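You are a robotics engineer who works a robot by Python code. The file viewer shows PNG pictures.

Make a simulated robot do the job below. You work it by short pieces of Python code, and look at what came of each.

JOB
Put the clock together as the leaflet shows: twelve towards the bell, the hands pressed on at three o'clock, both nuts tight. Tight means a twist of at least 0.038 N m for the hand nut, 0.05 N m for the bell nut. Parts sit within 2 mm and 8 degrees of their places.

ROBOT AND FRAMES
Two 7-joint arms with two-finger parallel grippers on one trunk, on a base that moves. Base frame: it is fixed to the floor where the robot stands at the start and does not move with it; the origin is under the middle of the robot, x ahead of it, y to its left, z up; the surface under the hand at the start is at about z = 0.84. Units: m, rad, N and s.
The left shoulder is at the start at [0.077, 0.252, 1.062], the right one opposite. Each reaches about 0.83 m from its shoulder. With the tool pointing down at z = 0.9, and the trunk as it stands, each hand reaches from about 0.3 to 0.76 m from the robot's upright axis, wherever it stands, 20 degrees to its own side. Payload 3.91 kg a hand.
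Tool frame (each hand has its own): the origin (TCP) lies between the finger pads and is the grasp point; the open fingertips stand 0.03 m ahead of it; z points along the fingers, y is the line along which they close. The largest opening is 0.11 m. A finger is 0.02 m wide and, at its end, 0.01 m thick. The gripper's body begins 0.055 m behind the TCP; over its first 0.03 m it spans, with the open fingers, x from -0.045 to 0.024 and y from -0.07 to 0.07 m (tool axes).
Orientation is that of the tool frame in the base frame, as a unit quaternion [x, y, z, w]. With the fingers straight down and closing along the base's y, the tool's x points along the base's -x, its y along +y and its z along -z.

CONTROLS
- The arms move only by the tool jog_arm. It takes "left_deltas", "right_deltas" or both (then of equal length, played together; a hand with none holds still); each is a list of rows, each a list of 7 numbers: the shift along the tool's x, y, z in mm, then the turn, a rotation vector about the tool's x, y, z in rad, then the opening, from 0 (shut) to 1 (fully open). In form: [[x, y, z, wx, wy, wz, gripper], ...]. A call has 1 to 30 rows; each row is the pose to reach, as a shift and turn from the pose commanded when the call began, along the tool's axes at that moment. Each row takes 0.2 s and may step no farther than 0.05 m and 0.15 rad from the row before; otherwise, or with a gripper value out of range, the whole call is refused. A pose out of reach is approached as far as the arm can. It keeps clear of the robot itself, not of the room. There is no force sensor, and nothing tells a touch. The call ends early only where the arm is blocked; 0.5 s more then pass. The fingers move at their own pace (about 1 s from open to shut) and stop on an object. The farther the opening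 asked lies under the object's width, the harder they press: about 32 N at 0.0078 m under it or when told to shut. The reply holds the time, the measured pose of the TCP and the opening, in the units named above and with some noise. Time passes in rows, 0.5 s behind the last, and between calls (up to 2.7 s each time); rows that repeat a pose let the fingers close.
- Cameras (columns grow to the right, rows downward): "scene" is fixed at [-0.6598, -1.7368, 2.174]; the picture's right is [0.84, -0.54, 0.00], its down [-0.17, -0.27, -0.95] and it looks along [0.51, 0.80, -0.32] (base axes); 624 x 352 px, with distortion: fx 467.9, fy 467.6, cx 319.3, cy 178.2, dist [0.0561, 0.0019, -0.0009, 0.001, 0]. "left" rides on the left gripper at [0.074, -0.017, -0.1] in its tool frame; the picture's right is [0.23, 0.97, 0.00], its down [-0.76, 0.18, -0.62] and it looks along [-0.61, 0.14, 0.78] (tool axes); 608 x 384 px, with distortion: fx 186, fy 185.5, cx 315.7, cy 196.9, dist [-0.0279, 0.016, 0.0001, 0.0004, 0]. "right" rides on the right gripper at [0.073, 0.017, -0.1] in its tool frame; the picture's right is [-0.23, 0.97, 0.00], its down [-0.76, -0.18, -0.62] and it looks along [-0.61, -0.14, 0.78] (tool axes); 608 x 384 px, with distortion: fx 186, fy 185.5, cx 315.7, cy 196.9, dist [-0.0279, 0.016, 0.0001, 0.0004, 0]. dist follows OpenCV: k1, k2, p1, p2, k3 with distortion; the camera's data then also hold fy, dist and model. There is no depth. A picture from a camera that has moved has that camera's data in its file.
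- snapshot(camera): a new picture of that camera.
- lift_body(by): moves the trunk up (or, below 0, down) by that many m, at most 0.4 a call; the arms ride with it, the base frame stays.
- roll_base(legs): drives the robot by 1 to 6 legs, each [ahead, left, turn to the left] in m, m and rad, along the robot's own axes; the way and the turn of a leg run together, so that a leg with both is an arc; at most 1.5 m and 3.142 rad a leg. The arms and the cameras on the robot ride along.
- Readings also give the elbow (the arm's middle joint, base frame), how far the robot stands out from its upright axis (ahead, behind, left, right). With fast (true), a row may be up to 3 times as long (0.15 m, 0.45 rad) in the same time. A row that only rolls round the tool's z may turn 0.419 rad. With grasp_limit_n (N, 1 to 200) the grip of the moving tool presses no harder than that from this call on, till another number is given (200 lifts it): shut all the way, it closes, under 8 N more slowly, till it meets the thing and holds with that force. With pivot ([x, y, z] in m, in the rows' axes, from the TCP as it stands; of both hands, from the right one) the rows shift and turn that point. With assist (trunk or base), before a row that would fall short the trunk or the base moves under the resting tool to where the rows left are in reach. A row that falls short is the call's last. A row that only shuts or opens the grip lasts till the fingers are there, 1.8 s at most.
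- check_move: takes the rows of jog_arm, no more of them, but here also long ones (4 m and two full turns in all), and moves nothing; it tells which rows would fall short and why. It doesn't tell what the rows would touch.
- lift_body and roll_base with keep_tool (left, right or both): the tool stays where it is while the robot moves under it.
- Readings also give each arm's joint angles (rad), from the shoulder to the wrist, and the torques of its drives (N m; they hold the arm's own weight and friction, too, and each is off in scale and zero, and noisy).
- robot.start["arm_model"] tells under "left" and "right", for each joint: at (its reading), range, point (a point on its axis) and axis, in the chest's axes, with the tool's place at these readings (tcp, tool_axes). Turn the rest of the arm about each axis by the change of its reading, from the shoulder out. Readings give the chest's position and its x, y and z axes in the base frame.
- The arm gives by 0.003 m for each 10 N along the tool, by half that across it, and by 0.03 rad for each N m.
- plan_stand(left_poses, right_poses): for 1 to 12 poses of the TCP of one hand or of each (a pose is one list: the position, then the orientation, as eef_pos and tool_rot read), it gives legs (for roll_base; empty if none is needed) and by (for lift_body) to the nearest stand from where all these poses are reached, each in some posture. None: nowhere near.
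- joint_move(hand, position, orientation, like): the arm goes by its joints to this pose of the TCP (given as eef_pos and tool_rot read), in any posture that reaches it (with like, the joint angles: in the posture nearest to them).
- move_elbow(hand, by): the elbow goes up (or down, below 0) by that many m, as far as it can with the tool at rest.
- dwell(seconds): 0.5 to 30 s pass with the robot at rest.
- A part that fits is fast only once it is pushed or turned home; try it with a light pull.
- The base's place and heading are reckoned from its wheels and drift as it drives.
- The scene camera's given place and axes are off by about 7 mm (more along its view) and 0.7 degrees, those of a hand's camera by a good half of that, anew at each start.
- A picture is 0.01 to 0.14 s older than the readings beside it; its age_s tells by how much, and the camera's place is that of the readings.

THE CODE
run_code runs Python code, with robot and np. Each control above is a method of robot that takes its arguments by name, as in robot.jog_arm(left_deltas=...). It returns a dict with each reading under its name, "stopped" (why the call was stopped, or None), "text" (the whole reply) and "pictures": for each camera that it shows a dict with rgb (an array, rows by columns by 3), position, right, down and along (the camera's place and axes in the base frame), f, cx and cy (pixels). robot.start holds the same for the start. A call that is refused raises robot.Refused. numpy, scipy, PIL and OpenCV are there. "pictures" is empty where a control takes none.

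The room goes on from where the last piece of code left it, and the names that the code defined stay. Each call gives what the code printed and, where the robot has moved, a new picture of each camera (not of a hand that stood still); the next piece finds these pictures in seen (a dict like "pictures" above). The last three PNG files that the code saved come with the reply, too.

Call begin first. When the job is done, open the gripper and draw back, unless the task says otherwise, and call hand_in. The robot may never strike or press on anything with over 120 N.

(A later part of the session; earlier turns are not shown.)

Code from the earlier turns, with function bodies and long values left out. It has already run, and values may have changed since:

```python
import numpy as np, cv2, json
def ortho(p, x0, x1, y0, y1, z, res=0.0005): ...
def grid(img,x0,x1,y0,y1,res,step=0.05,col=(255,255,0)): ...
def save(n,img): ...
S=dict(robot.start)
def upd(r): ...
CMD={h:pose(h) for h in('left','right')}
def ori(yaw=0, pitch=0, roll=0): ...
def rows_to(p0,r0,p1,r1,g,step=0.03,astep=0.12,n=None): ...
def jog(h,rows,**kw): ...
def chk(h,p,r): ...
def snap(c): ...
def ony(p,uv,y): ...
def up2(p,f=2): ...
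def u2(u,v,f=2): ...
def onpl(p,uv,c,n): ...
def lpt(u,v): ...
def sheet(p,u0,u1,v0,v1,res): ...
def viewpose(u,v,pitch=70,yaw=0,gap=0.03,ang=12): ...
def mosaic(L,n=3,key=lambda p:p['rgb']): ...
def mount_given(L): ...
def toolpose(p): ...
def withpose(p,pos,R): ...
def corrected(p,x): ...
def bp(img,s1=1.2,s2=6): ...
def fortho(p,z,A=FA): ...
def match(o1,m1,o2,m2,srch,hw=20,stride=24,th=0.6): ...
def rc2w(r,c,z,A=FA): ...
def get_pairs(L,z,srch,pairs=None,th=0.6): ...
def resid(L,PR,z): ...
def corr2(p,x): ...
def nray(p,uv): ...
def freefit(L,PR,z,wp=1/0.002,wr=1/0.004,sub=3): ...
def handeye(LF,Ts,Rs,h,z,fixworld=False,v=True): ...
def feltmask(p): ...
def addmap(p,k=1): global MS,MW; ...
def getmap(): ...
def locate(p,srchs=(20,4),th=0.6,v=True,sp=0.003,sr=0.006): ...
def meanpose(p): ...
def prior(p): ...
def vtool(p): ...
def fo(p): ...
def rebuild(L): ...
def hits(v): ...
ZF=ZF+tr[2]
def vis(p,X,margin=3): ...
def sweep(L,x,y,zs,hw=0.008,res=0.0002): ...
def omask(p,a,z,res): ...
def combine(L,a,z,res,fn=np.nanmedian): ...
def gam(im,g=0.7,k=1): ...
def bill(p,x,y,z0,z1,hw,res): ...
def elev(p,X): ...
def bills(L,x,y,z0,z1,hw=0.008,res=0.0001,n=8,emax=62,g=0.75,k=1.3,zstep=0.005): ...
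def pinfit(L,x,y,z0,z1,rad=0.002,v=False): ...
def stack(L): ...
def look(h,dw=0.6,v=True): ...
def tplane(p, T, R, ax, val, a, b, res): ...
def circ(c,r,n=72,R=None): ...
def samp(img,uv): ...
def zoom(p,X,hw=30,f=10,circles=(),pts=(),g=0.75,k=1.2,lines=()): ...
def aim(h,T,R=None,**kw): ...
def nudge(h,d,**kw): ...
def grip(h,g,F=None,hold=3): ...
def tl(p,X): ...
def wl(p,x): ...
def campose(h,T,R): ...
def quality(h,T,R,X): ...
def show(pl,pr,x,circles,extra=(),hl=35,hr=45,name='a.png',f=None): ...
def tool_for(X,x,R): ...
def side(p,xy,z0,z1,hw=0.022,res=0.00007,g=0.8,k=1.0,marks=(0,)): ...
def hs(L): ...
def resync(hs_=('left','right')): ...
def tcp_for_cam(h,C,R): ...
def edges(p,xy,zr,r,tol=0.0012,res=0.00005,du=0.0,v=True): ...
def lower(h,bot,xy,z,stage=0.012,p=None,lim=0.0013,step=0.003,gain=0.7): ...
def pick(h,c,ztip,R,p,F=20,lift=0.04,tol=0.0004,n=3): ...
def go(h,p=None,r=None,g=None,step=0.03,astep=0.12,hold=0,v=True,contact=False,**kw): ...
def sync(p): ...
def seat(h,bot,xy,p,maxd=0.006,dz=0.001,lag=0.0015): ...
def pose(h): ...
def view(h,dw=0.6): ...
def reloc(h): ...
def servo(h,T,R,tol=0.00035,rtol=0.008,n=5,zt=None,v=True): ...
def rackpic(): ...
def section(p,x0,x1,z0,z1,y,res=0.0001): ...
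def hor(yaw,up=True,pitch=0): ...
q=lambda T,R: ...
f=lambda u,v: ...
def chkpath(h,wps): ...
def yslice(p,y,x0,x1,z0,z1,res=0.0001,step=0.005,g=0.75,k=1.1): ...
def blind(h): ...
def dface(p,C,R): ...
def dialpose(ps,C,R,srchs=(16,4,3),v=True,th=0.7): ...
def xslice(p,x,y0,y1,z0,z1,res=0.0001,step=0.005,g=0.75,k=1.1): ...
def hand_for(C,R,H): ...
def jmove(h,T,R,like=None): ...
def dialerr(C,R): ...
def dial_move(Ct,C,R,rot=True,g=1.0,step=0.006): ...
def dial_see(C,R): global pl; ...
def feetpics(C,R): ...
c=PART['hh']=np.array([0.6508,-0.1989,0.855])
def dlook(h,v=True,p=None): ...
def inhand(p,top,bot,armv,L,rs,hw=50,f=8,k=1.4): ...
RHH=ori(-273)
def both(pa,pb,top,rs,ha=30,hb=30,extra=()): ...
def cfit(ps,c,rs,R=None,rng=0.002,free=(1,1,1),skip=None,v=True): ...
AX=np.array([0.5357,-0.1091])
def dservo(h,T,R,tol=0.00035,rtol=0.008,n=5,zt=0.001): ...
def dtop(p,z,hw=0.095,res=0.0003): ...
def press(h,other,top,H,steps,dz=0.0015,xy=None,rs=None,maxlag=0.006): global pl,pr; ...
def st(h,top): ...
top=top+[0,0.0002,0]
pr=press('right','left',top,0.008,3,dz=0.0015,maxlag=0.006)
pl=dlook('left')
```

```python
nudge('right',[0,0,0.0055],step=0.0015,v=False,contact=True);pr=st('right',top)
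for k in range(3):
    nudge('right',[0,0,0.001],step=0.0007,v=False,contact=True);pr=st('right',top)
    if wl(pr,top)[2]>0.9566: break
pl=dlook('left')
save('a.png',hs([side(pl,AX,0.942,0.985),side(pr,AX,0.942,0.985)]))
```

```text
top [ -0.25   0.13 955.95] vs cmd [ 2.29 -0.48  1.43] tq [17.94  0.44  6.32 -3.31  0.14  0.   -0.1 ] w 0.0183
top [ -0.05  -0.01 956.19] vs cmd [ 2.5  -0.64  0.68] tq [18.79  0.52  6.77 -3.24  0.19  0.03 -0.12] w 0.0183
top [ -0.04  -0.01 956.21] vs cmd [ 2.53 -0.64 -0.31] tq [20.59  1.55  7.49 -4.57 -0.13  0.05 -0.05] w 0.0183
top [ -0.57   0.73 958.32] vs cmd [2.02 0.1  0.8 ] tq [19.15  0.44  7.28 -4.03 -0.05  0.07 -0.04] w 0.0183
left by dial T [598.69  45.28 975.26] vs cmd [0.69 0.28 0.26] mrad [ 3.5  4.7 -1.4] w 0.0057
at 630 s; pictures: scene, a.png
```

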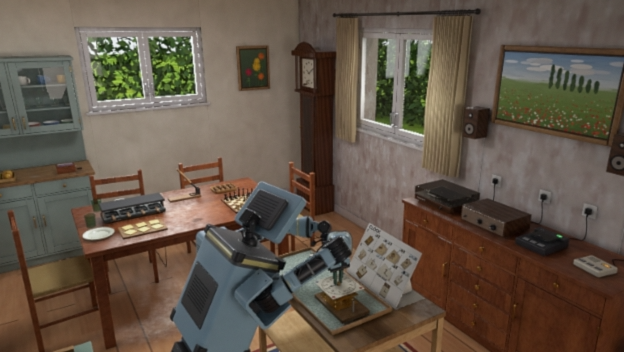

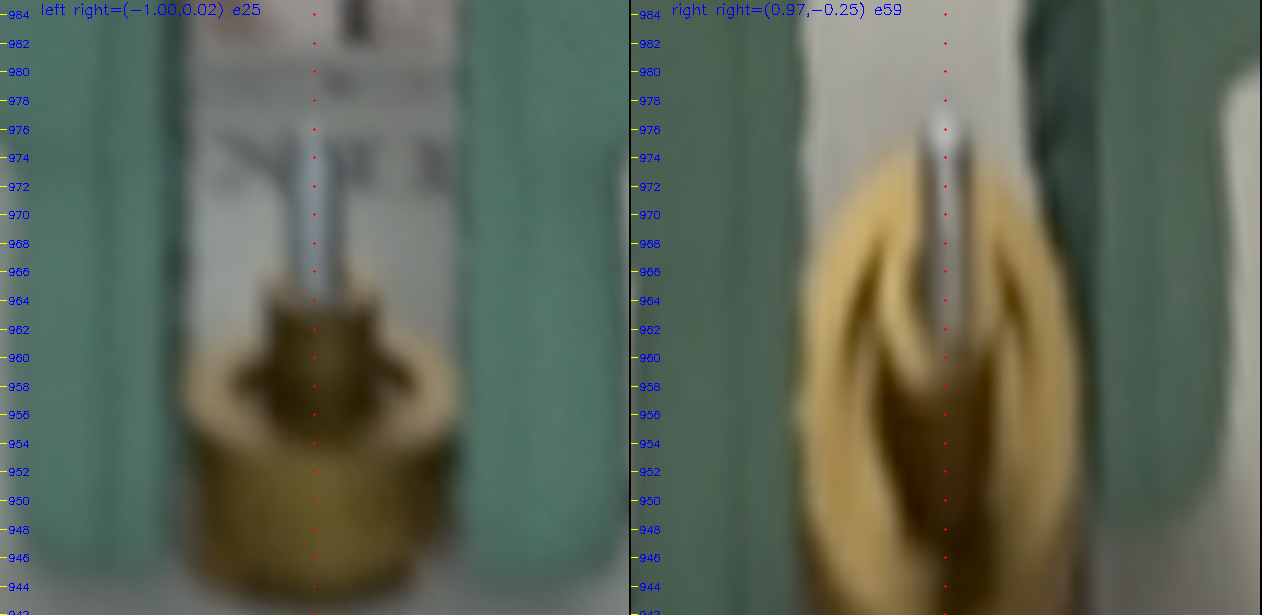

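```python
def tqm(h,n=3):
    return np.mean([upd(robot.dwell(seconds=0.5))[h+'_joint torques'] for _ in range(n)],0)
def st2(h,top):
    p=dlook(h,v=False);print('top',np.round((wl(p,top)-[*AX,0])*1000,2),'vs cmd',np.round((p['T']-CMD[h][0])*1000,2),'tq',np.round(tqm(h,2)[:6],1),'w',p['w']);return p
for d in [1,0.7,0.7,0.7,0.7,1,2,2,2,2]:
    nudge('right',[0,0,-d/1000],step=0.0007,v=False,contact=True);pr=st2('right',top)
pl=dlook('left')
save('a.png',hs([side(pl,AX,0.942,0.985),side(pr,AX,0.942,0.985)]))
```

```text
top [ -0.65   0.73 957.  ] vs cmd [1.94 0.1  0.49] tq [19.7  1.2  7.1 -3.6 -0.1  0. ] w 0.0183
top [ -0.64   0.71 956.  ] vs cmd [1.95 0.08 0.19] tq [19.7  0.9  6.9 -3.6  0.   0. ] w 0.0183
top [ -0.63   0.74 956.05] vs cmd [1.96 0.12 0.93] tq [19.4  1.1  7.1 -3.6 -0.1  0.1] w 0.0183
top [ -0.63   0.7  955.01] vs cmd [1.96 0.07 0.59] tq [19.3  1.   7.1 -3.8 -0.   0.1] w 0.0183
top [ -1.15  -0.04 955.  ] vs cmd [ 1.43 -0.69  1.28] tq [19.3  0.7  6.9 -3.3 -0.1  0.1] w 0.0183
top [ -1.14  -0.02 954.21] vs cmd [ 1.45 -0.64  1.49] tq [18.9  0.7  6.7 -3.4 -0.   0. ] w 0.0183
top [ -0.87   0.33 954.25] vs cmd [ 1.7  -0.28  3.53] tq [17.4  0.6  5.9 -3.2  0.  -0. ] w 0.0183
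right at [ 0.5333 -0.1041  0.9786] err mm [-0.3  0.4  6.8] mrad [-0. -3. -1.] w 0.0183
top [ -0.87   0.34 954.22] vs cmd [ 1.67 -0.28  5.5 ] tq [15.8  0.2  5.2 -2.5  0.  -0.2] w 0.0183
right at [ 0.5334 -0.1041  0.9784] err mm [-0.2  0.4  8.6] mrad [ 1. -4. -1.] w 0.0183
top [ -0.84   0.4  954.01] vs cmd [ 1.69 -0.23  7.3 ] tq [13.8 -0.4  4.4 -2.  -0.  -0.2] w 0.0183
right at [ 0.5342 -0.1048  0.9762] err mm [ 0.6 -0.3  8.4] mrad [ 3. -3. -4.] w 0.0187
top [ -0.76   0.45 953.91] vs cmd [ 1.75 -0.18  9.19] tq [11.3 -1.4  3.3 -1.5 -0.1 -0.4] w 0.0187
left by dial T [598.02  45.52 975.66] vs cmd [0.02 0.52 0.66] mrad [ 3.6  3.8 -1.4] w 0.0057
at 653 s; pictures: scene, right, a.png
```

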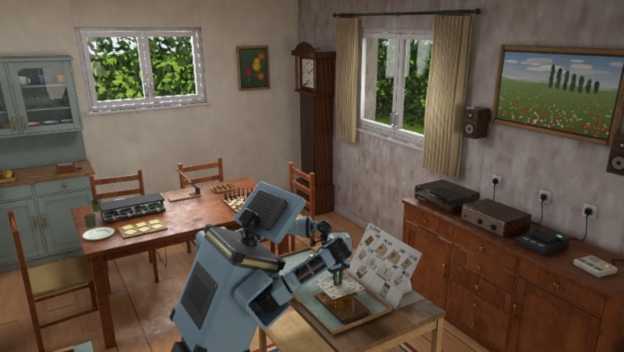

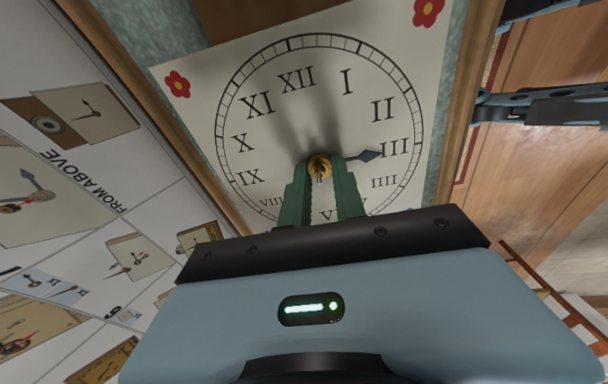

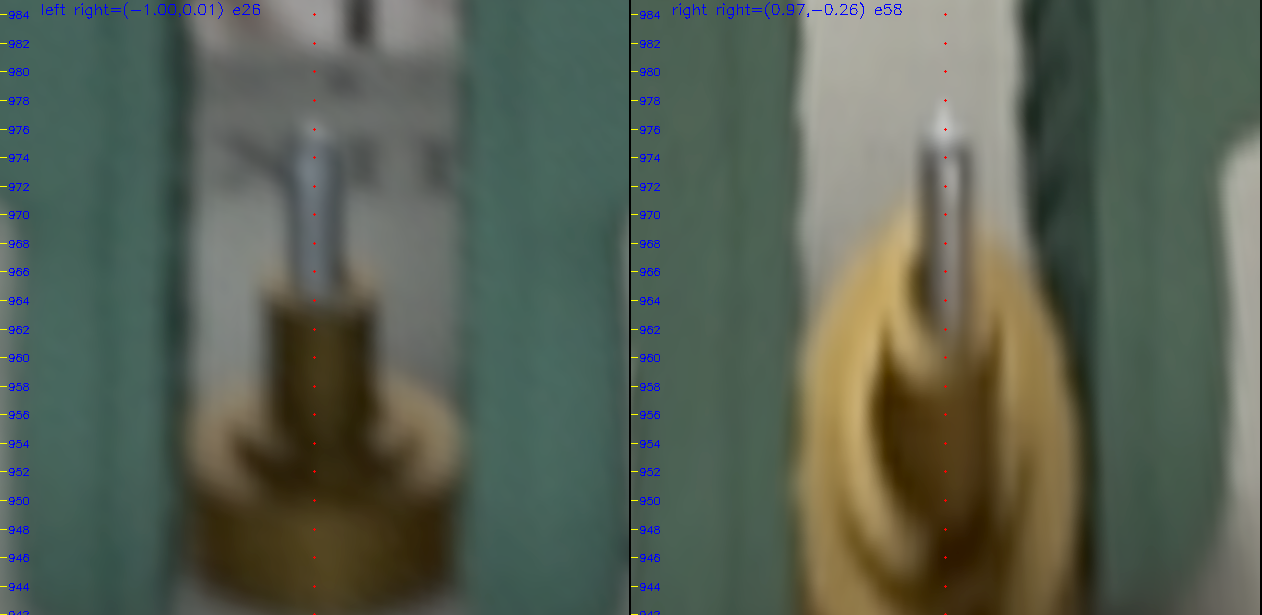

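```python
for d in [5,2.5,1,0.7,0.7]:
    nudge('right',[0,0,d/1000],step=0.0015,v=False,contact=True);pr=st2('right',top)
pl=dlook('left')
save('a.png',hs([side(pl,AX,0.940,0.975),side(pr,AX,0.940,0.975)]))
```

```text
top [ -0.66   0.54 953.89] vs cmd [ 1.89 -0.1   4.17] tq [15.6  0.2  5.1 -2.3 -0.1 -0.1] w 0.0185
top [ -0.65   0.57 953.93] vs cmd [ 1.93 -0.06  1.71] tq [18.3  0.6  6.4 -3.2  0.1  0.1] w 0.0185
top [ -0.77   0.57 953.98] vs cmd [ 1.83 -0.06  0.76] tq [19.5  0.8  7.  -3.6 -0.   0. ] w 0.0185
top [ -1.17  -0.21 954.99] vs cmd [ 1.42 -0.86  1.08] tq [19.9  0.7  6.8 -3.7 -0.1  0.1] w 0.0185
top [ -1.17  -0.2  954.89] vs cmd [ 1.41 -0.85  0.28] tq [19.3  0.8  6.8 -3.3 -0.1  0.1] w 0.0185
left by dial T [599.05  45.5  974.93] vs cmd [ 1.05  0.5  -0.07] mrad [ 3.6  4.7 -1.2] w 0.0057
at 664 s; pictures: scene, a.png
```

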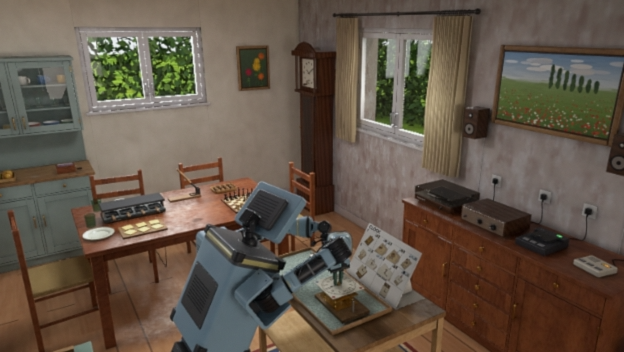

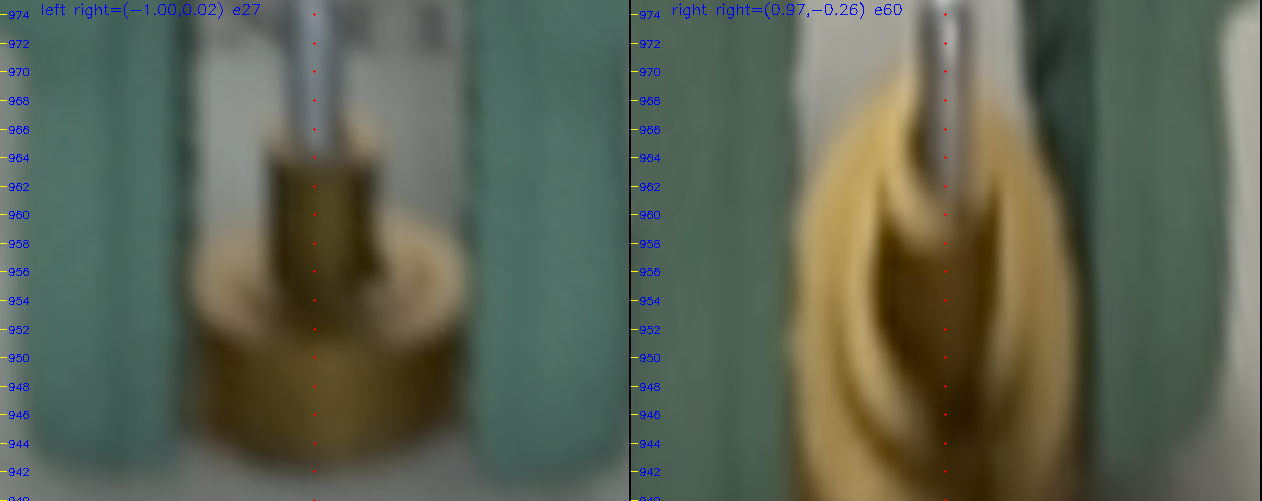

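```python
nudge('right',[0.0004,0,0.0068],step=0.0015,v=False,contact=True);pr=st2('right',top)
for d in [2,1.5,1,1,1]:
    nudge('right',[0,0,-d/1000],step=0.0007,v=False,contact=True);pr=st2('right',top)
```

```text
top [ -0.06  -0.34 962.34] vs cmd [ 2.13 -0.97  0.93] tq [19.6  0.9  7.1 -3.7 -0.1  0. ] w 0.0185
top [ -0.9    0.26 960.31] vs cmd [ 1.29 -0.37  0.89] tq [19.6  1.   7.  -3.6 -0.   0. ] w 0.0185
top [ -0.03  -0.25 958.2 ] vs cmd [ 2.16 -0.87  0.28] tq [19.8  0.9  7.  -3.6 -0.1  0.1] w 0.0185
top [ -0.01  -0.24 958.25] vs cmd [ 2.18 -0.86  1.33] tq [19.6  0.9  6.8 -3.5 -0.   0. ] w 0.0185
top [ -0.06   0.03 955.92] vs cmd [ 2.06 -0.59  0.01] tq [19.5  0.2  7.3 -2.8  0.5  0.1] w 0.0185
top [ -0.06   0.05 955.95] vs cmd [ 2.06 -0.56  1.03] tq [18.9  0.1  7.7 -2.6  0.6  0.1] w 0.0185
at 679 s; pictures: scene
```

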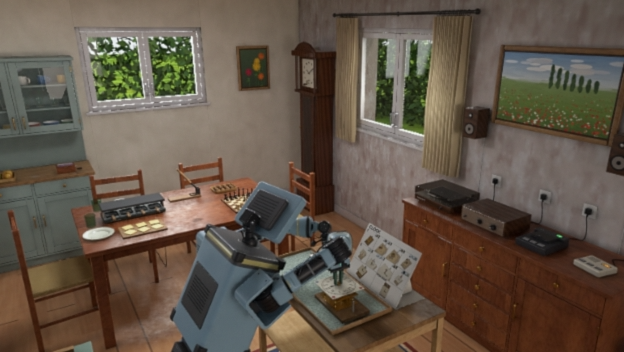

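```python
for d in [1,1,1.5,1.5]:
    nudge('right',[0,0,-d/1000],step=0.0007,v=False,contact=True);pr=st2('right',top)
pl=dlook('left')
save('a.png',hs([side(pl,AX,0.940,0.975),side(pr,AX,0.940,0.975)]))
```

```text
top [ -0.06   0.02 955.98] vs cmd [ 2.06 -0.58  2.06] tq [18.1 -0.3  7.4 -2.2  0.6  0. ] w 0.0185
top [ -0.06   0.05 955.93] vs cmd [ 2.04 -0.55  3.01] tq [17.4 -0.3  6.8 -2.5  0.6 -0.1] w 0.0185
top [ -0.06   0.03 955.95] vs cmd [ 2.03 -0.57  4.53] tq [15.6 -0.9  5.9 -1.9  0.6 -0.2] w 0.0185
right at [ 0.5343 -0.1055  0.9785] err mm [ 0.3 -1.   5.5] mrad [-0. -6. -1.] w 0.0185
top [ -0.07   0.05 955.96] vs cmd [ 2.01 -0.54  6.04] tq [14.5 -0.8  5.5 -1.4  0.6 -0.3] w 0.0185
left by dial T [598.8   45.19 975.2 ] vs cmd [0.8  0.19 0.2 ] mrad [ 3.6  4.1 -1. ] w 0.0057
at 688 s; pictures: scene, a.png
```

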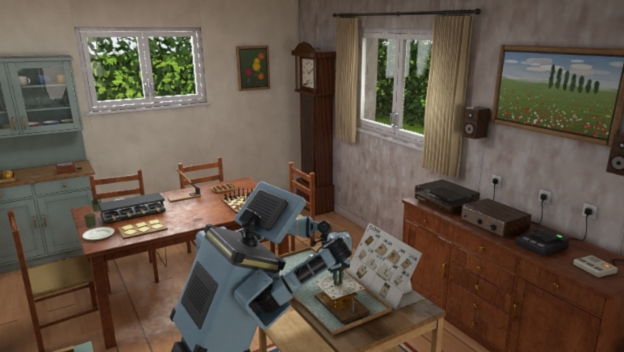

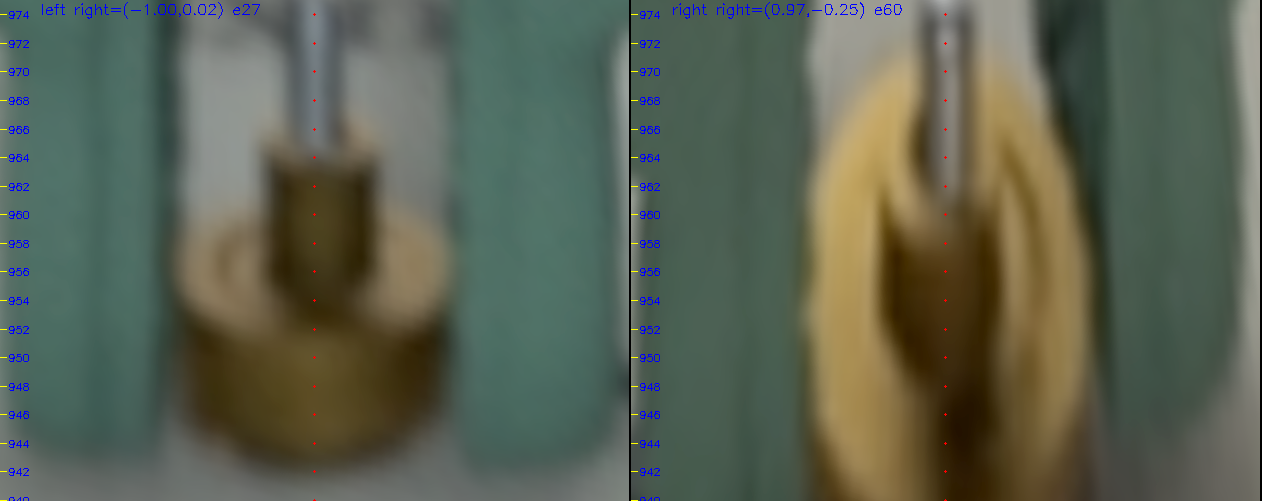

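```python
nudge('right',[0,0,0.005],step=0.0015,v=False,contact=True);pr=st2('right',top)
grip('right',0.27)
pr=st2('right',top)
nudge('right',[0,0,0.035],step=0.005,v=False)
pr=dlook('right');pl=dlook('left')
save('a.png',hs([side(pl,AX,0.940,0.980),dtop(pr,0.9485)]))
```

```text
top [ -0.06   0.05 955.95] vs cmd [ 2.05 -0.56  1.03] tq [18.3 -0.3  7.1 -2.2  0.6  0. ] w 0.0185
right width 0.0297
top [ -1.13   0.56 955.81] vs cmd [ 1.08 -0.06  0.89] tq [18.6  1.4  6.1 -3.6 -0.4  0. ] w 0.0299
right by dial T [ 535.92 -105.51 1013.27] vs cmd [ 1.89 -0.99  0.22] mrad [ 2.9 -1.9 -0.2] w 0.0296
left by dial T [599.29  45.28 974.96] vs cmd [ 1.29  0.28 -0.04] mrad [ 3.8  4.7 -1.6] w 0.0057
at 696 s; pictures: scene, right, a.png
```

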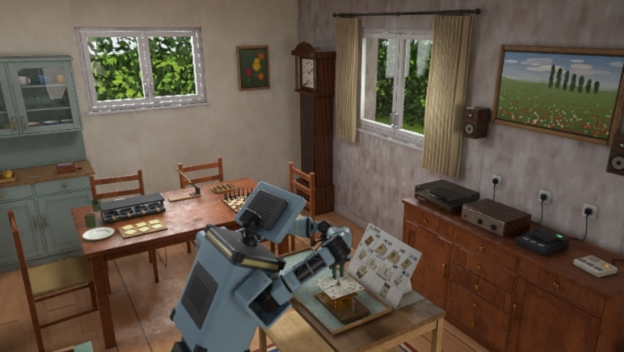

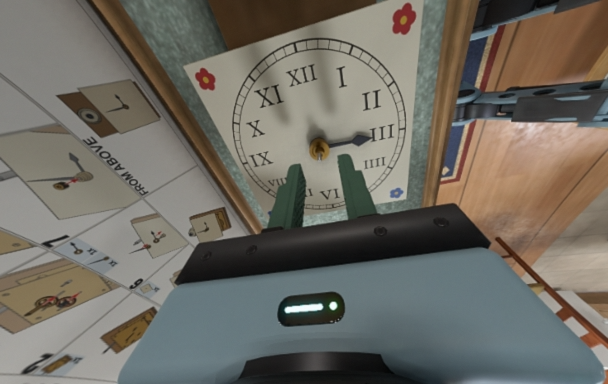

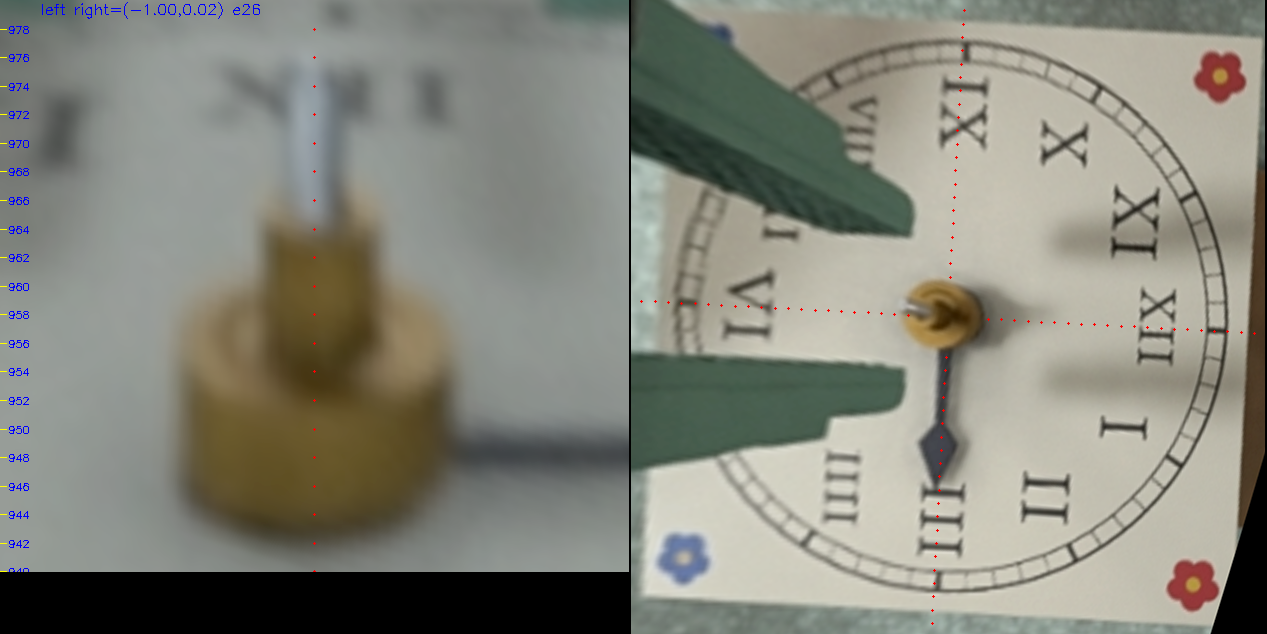

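```python
go('left',[0.598,0.10,1.0],ori(-12,0,-15),v=False)
go('left',[0.599,0.2445,0.93],ori(-9),g=0.3)
go('right',[0.535,-0.13,1.06],RHH,v=False)
for y in(-180,-90,0): go('right',[0.535,-0.15,1.06],ori(y),v=False)
print(pose('right')[0],S['right_joint angles'])
pl=look('left')
a=(0.57,0.73,0.20,0.40)
save('a.png',grid(gam(ortho(pl,*a,0.8475,0.0002),0.8,1.2),*a,0.0002,0.02))
```

```text
left at [0.6    0.2433 0.929 ] err mm [ 1.  -1.2 -1. ] mrad [ 2. -4.  0.] w 0.0329
[ 0.5358 -0.1508  1.062 ] [2.321, 0.492, -1.62, 1.55, -1.328, 1.655, -2.08]
left seen T [601.09 242.15 930.55] vs cmd [ 2.09 -2.35  0.55] mrad [-0.6  2.5  1. ] n 801 sd [0.04 0.02 0.02] w 0.0329
at 710 s; pictures: scene, right, left, a.png
```

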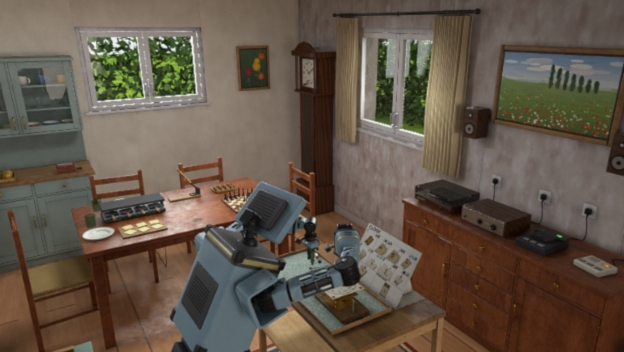

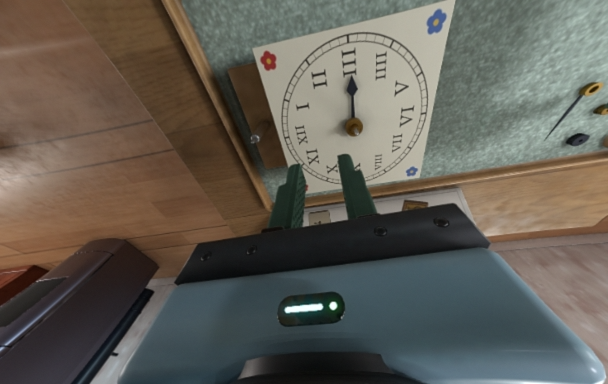

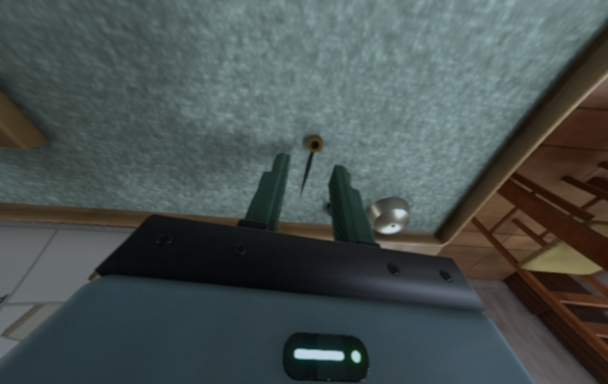

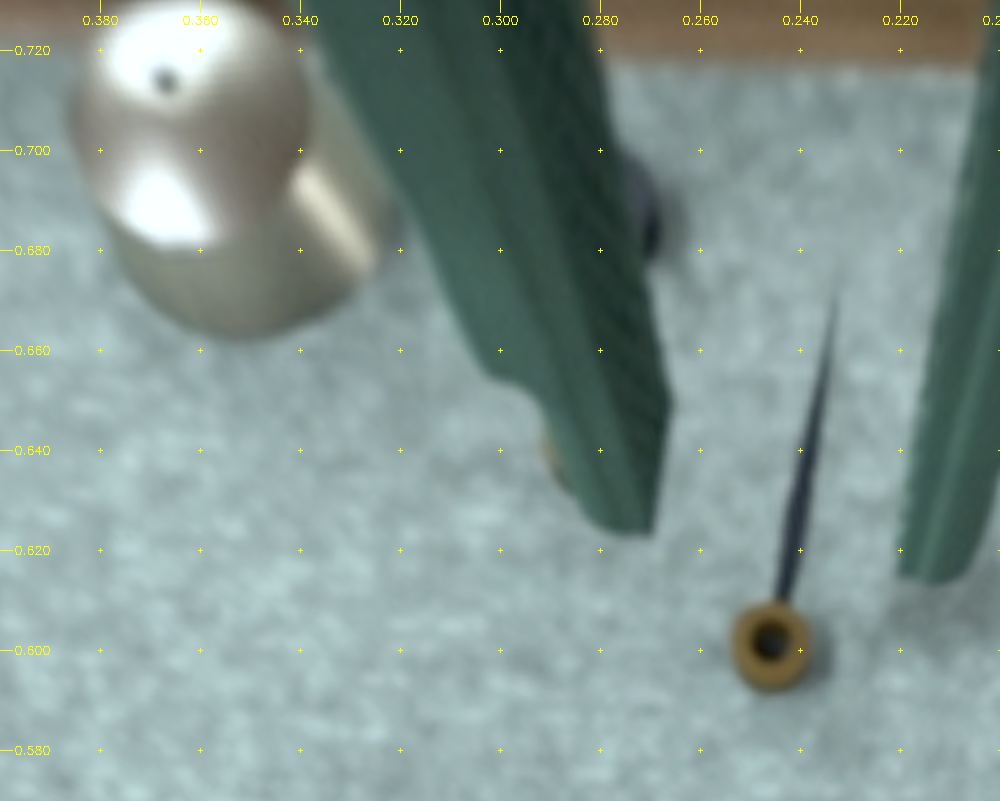

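```python
pA0=pl
go('left',[0.632,0.2445,0.90],ori(-9,-28),v=False);pA=look('left')
go('left',[0.597,0.2465,0.895],ori(-9),v=False);pB=look('left')
c=cfit([pA,pB],[0.599,0.2447,0.855],[(0.0075,0),(0.0043,0)])
save('a.png',hs([zoom(p_,c,25,13,[(c,0.0075),(c,0.0043),([c[0],c[1],ZF],0.0075,(255,0,0))],k=1.4) for p_ in(pA,pB)]))
a=(0.585,0.685,0.215,0.265)
save('b.png',hs([grid(gam(ortho(p_,*a,0.8476,0.00015),0.8,1.2),*a,0.00015,0.01) for p_ in (pA,pB,pA0)]))
```

```text
NOTE ['left hand out of reach, approached as far as the arm can: row 5 (row 5: the arm is stretched; short by 0.006 m and 0.07 rad)']
Traceback (most recent call last):
  File "code131", line 2, in <module>
    go('left',[0.632,0.2445,0.90],ori(-9,-28),v=False);pA=look('left')
    ~~^^^^^^^^^^^^^^^^^^^^^^^^^^^^^^^^^^^^^^^^^^^^^^^^
  File "code54", line 20, in go
    raise RuntimeError('short or stopped at %s, wanted %s'%(pm,p))
RuntimeError: short or stopped at [0.6252 0.2448 0.9017], wanted [0.632  0.2445 0.9   ]
at 712 s; pictures: scene, left
```

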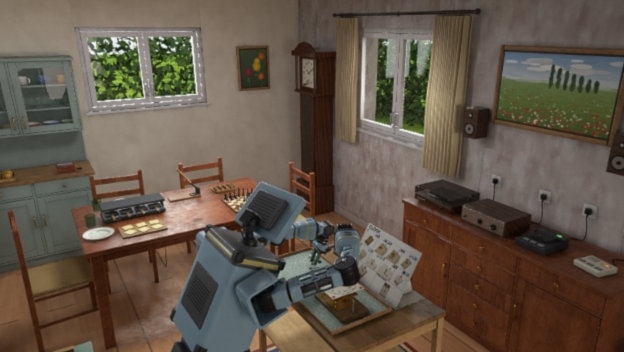

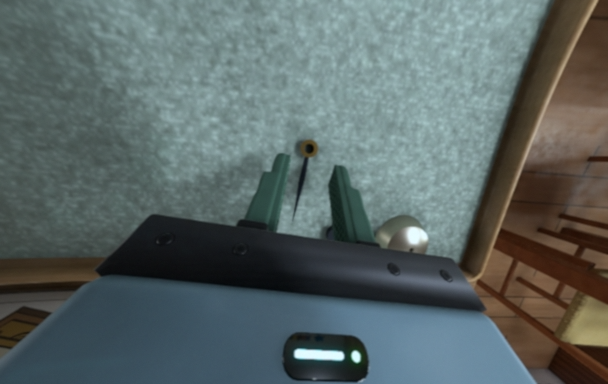

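```python
pA=look('left')
go('left',[0.575,0.248,0.89],ori(-9,35),v=False);pC=look('left')
go('left',[0.597,0.2465,0.895],ori(-9),v=False);pB=look('left')
c=cfit([pA,pB,pC],[0.599,0.2447,0.855],[(0.0075,0),(0.0043,0)])
save('a.png',hs([zoom(p_,c,20,11,[(c,0.0075),(c,0.0043),([c[0],c[1],ZF],0.0075,(255,0,0))],k=1.4) for p_ in(pA,pB,pC)]))
a=(0.585,0.685,0.215,0.265)
save('b.png',hs([grid(gam(ortho(p_,*a,0.8476,0.00015),0.8,1.2),*a,0.00015,0.01) for p_ in (pA,pB,pC,pA0)]))
```

```text
left seen T [627.91 243.77 903.97] vs cmd [ 2.7  -0.98  2.27] mrad [3.  1.2 0.4] n 662 sd [0.03 0.02 0.01] w 0.0329
left seen T [577.04 246.35 892.78] vs cmd [ 2.04 -1.65  2.78] mrad [ 9.2  5.  -0.1] n 698 sd [0.02 0.02 0.03] w 0.0329
left seen T [599.53 245.84 897.44] vs cmd [ 2.53 -0.66  2.44] mrad [ 5.2  5.4 -4.4] n 591 sd [0.03 0.02 0.02] w 0.0329
fit shift [-0.05  0.93 -0.52] -> [598.95 245.63 854.48]
at 718 s; pictures: scene, left, a.png, b.png
```

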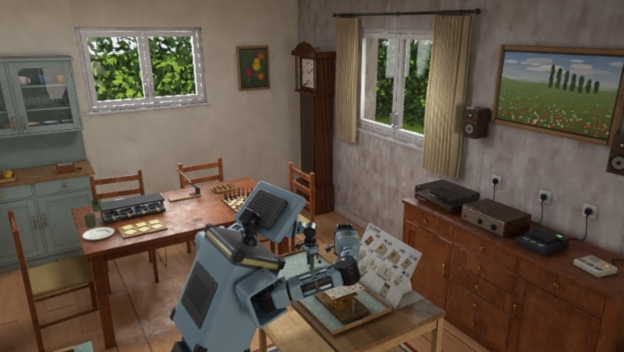

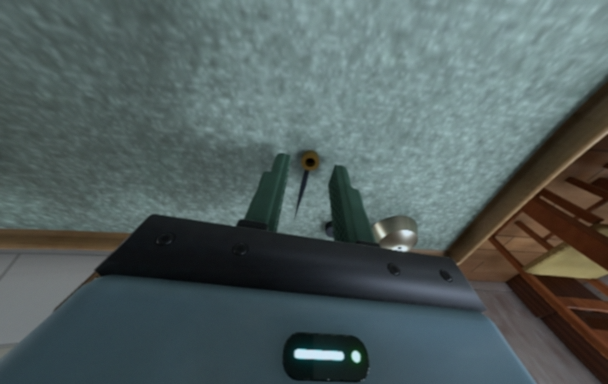

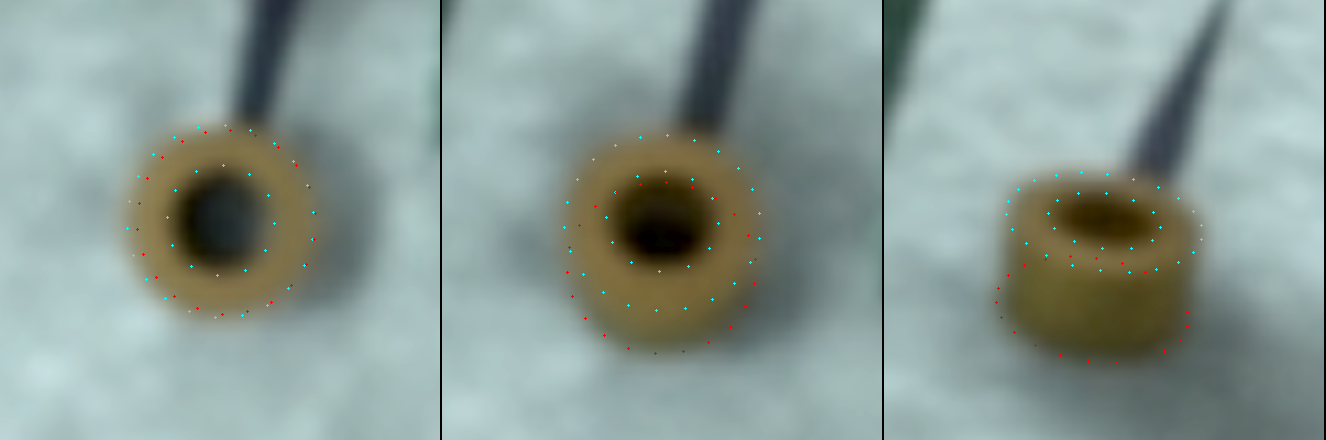

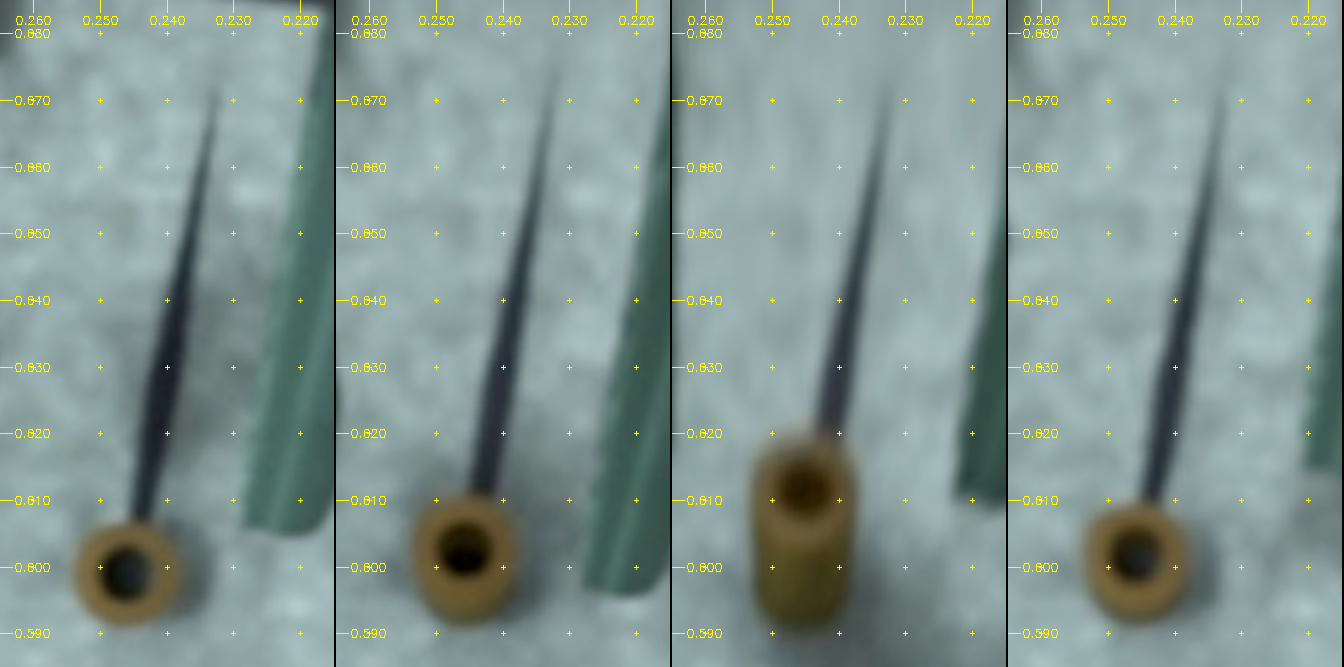

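```python
cM=np.array([0.59895,0.24563,0.8547])
RM=ori(-10.3)
go('left',None,RM,v=False);pB=look('left')
pg,ph,top,bot=pick('left',cM,0.8486,RM,pB,F=20,lift=0.03)
armv=pg['R'].inv().apply([np.cos(np.radians(-10.3)),np.sin(np.radians(-10.3)),0])
save('a.png',hs([inhand(pg,top,bot,armv,0.075,(0.0075,0.0043),hw=45,f=7),inhand(ph,top,bot,armv,0.075,(0.0075,0.0043),hw=45,f=7)]))
save('b.png',hs([zoom(p_,wl(p_,top),22,14,[(wl(p_,top),0.0075),(wl(p_,top),0.0043)],k=1.5) for p_ in (pg,ph)]))
```

```text
left seen T [599.54 245.89 897.39] vs cmd [ 2.54 -0.61  2.39] mrad [5.3 5.  0.9] n 586 sd [0.03 0.02 0.02] w 0.0329
    left off [-0.69 -0.15  0.87] [5.4 4.6 0.9] n 472
    left off [-0.7  -0.11 -0.17] [5.4 4.8 1.1] n 463
    left off [ 0.53 -0.29 -0.11] [5.4 4.8 0.8] n 468
left width 0.0145
left seen T [599.48 245.41 878.03] vs cmd [ 2.3  -0.97  2.71] mrad [5.3 4.9 0.8] n 483 sd [0.03 0.02 0.02] w 0.0145
top [ 0.4222  0.0217 23.3352] bot [ 0.377  -0.0122 31.1863]
left seen T [599.87 244.85 908.73] vs cmd [ 2.69 -1.53  3.4 ] mrad [5.3 4.9 0.9] n 674 sd [0.04 0.02 0.02] w 0.0145
at 726 s; pictures: scene, left, a.png, b.png
```

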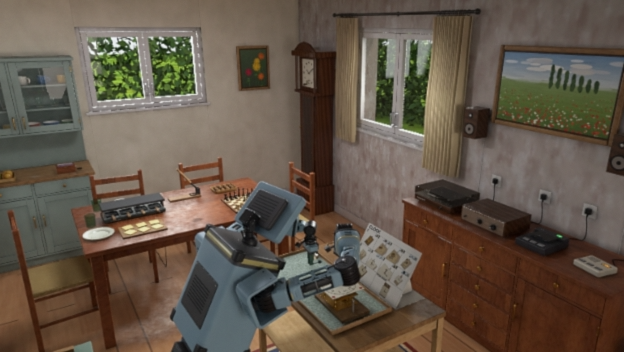

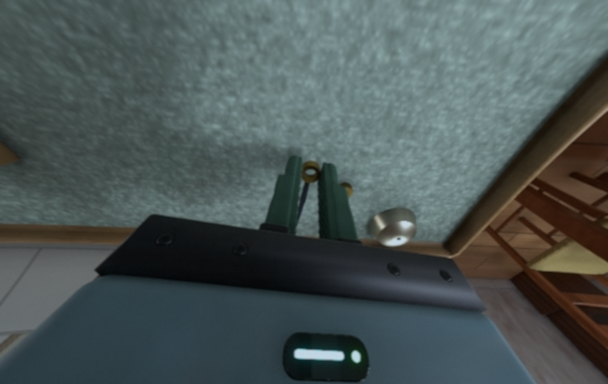

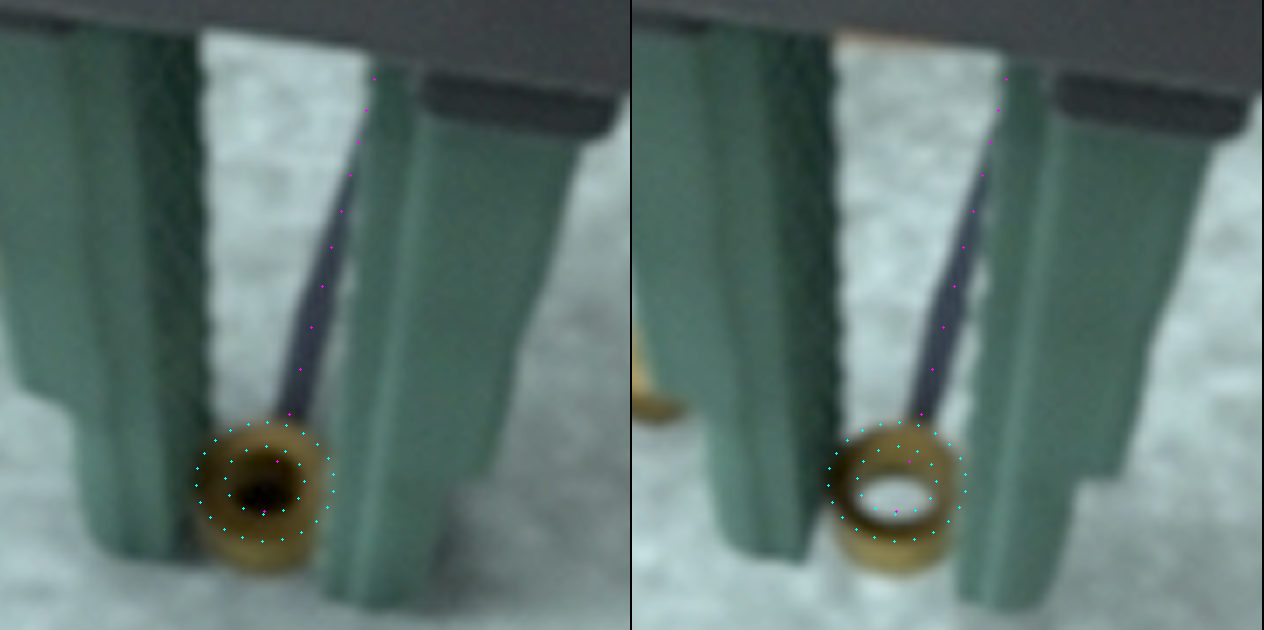

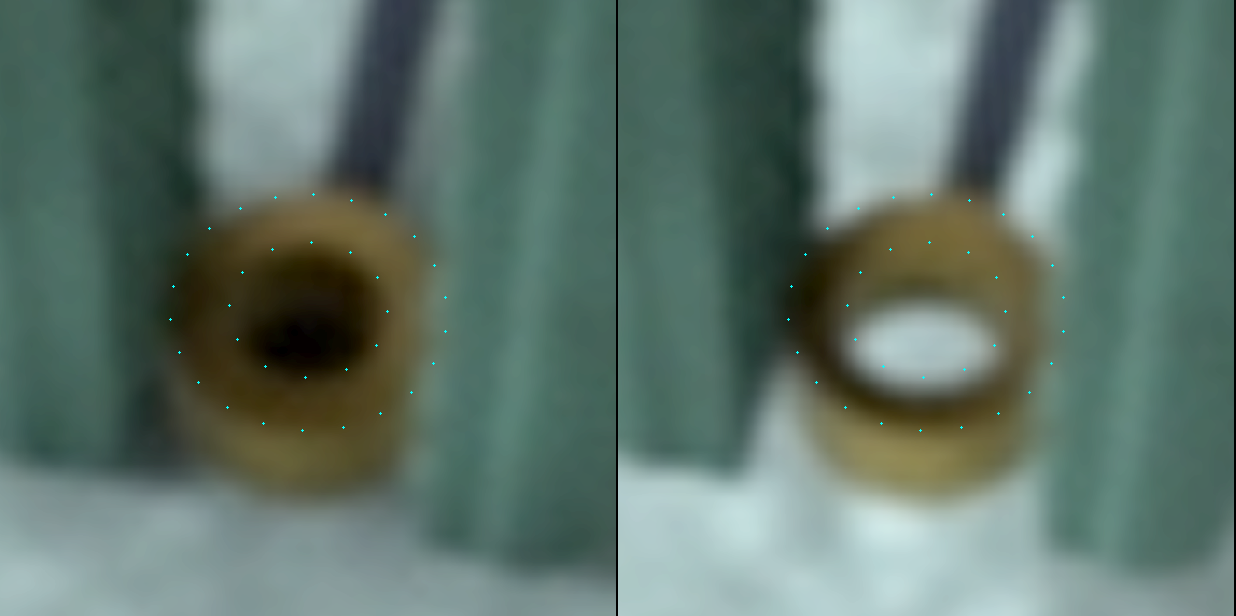

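```python
VR=([0.598,-0.263,0.975],ori(16,0,33))
go('right',[0.58,-0.263,1.04],ori(16,0,20),g=0.05,v=False)
go('right',*VR)
grip('left',0,200,hold=1)
RMH=ori(-93)
go('left',[0.58,0.20,1.04],ori(-20),v=False)
T=tool_for([*AX,1.0],bot,RMH)
print(chkpath('left',[([0.55,0.05,1.04],ori(-70)),(T,RMH),(tool_for([*AX,0.95],bot,RMH),RMH)]))
```

```text
right at [ 0.5984 -0.2621  0.9761] err mm [0.4 0.9 1.1] mrad [-3.  1. -5.] w 0.0051
left width 0.0142
6 rows: every row is in reach
at 731 s; pictures: scene, right, left
```

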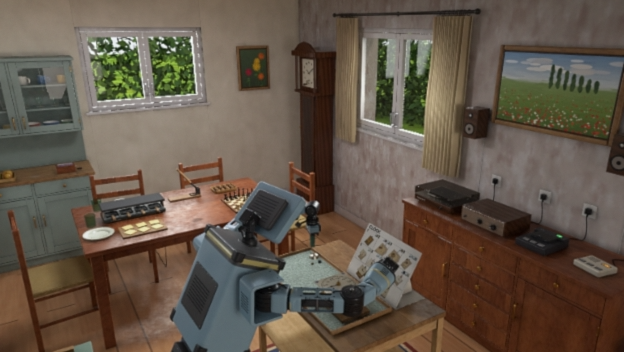

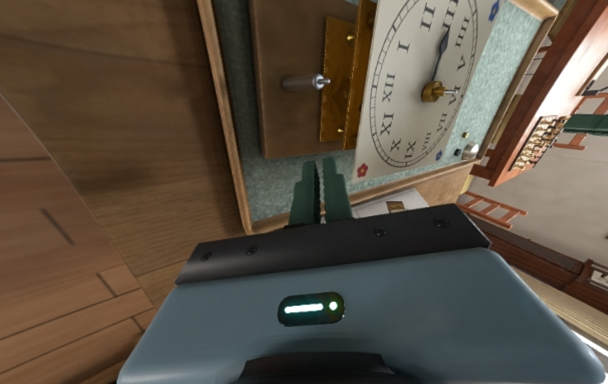

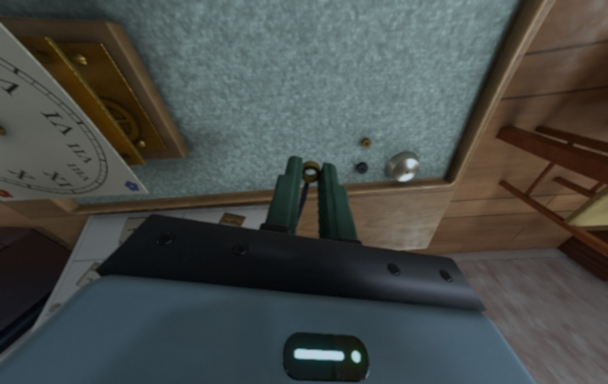

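```python
go('left',[0.55,0.05,1.04],ori(-70),v=False)
go('left',T,RMH)
pl=dlook('left')
Tt=tool_for([*AX,0.983],bot,RMH)
nudge('left',Tt-pl['T'],step=0.01,v=False)
pl=dservo('left',Tt,RMH,n=3)
pr=dlook('right')
c=cfit([pl,pr],wl(pl,top),[(0.0075,0),(0.0045,0)])
print('rel',(c-wl(pl,top))*1000)
save('a.png',both(pl,pr,top,(0.0075,0.0045),22,22))
save('b.png',hs([side(pr,AX,0.950,0.996),dtop(pl,wl(pl,bot)[2]+0.001)]))
```

```text
left at [ 0.5352 -0.1106  1.0332] err mm [-0.5 -1.1  2. ] mrad [ 1.  1. -1.] w 0.0142
left by dial T [ 537.39 -111.09 1033.09] vs cmd [ 1.69 -1.61  1.91] mrad [ 3.  -0.8 -0.1] w 0.0142
    left off [-0.37  1.1  -0.59] [ 1.2 -1.7  0.3]
    left off [-0.05 -0.37  0.42] [ 1.2 -1.6 -0. ]
    left off [ 0.06 -0.26 -0.67] [ 1.4 -0.5  0.1]
right by dial T [ 598.52 -262.98  976.69] vs cmd [0.52 0.02 1.69] mrad [-4.  -1.3 -6. ] w 0.0051
fit shift [0.09 0.39 0.09] -> [ 535.9  -108.9   990.27]
rel [0.0925 0.3867 0.089 ]
at 739 s; pictures: scene, left, a.png, b.png
```

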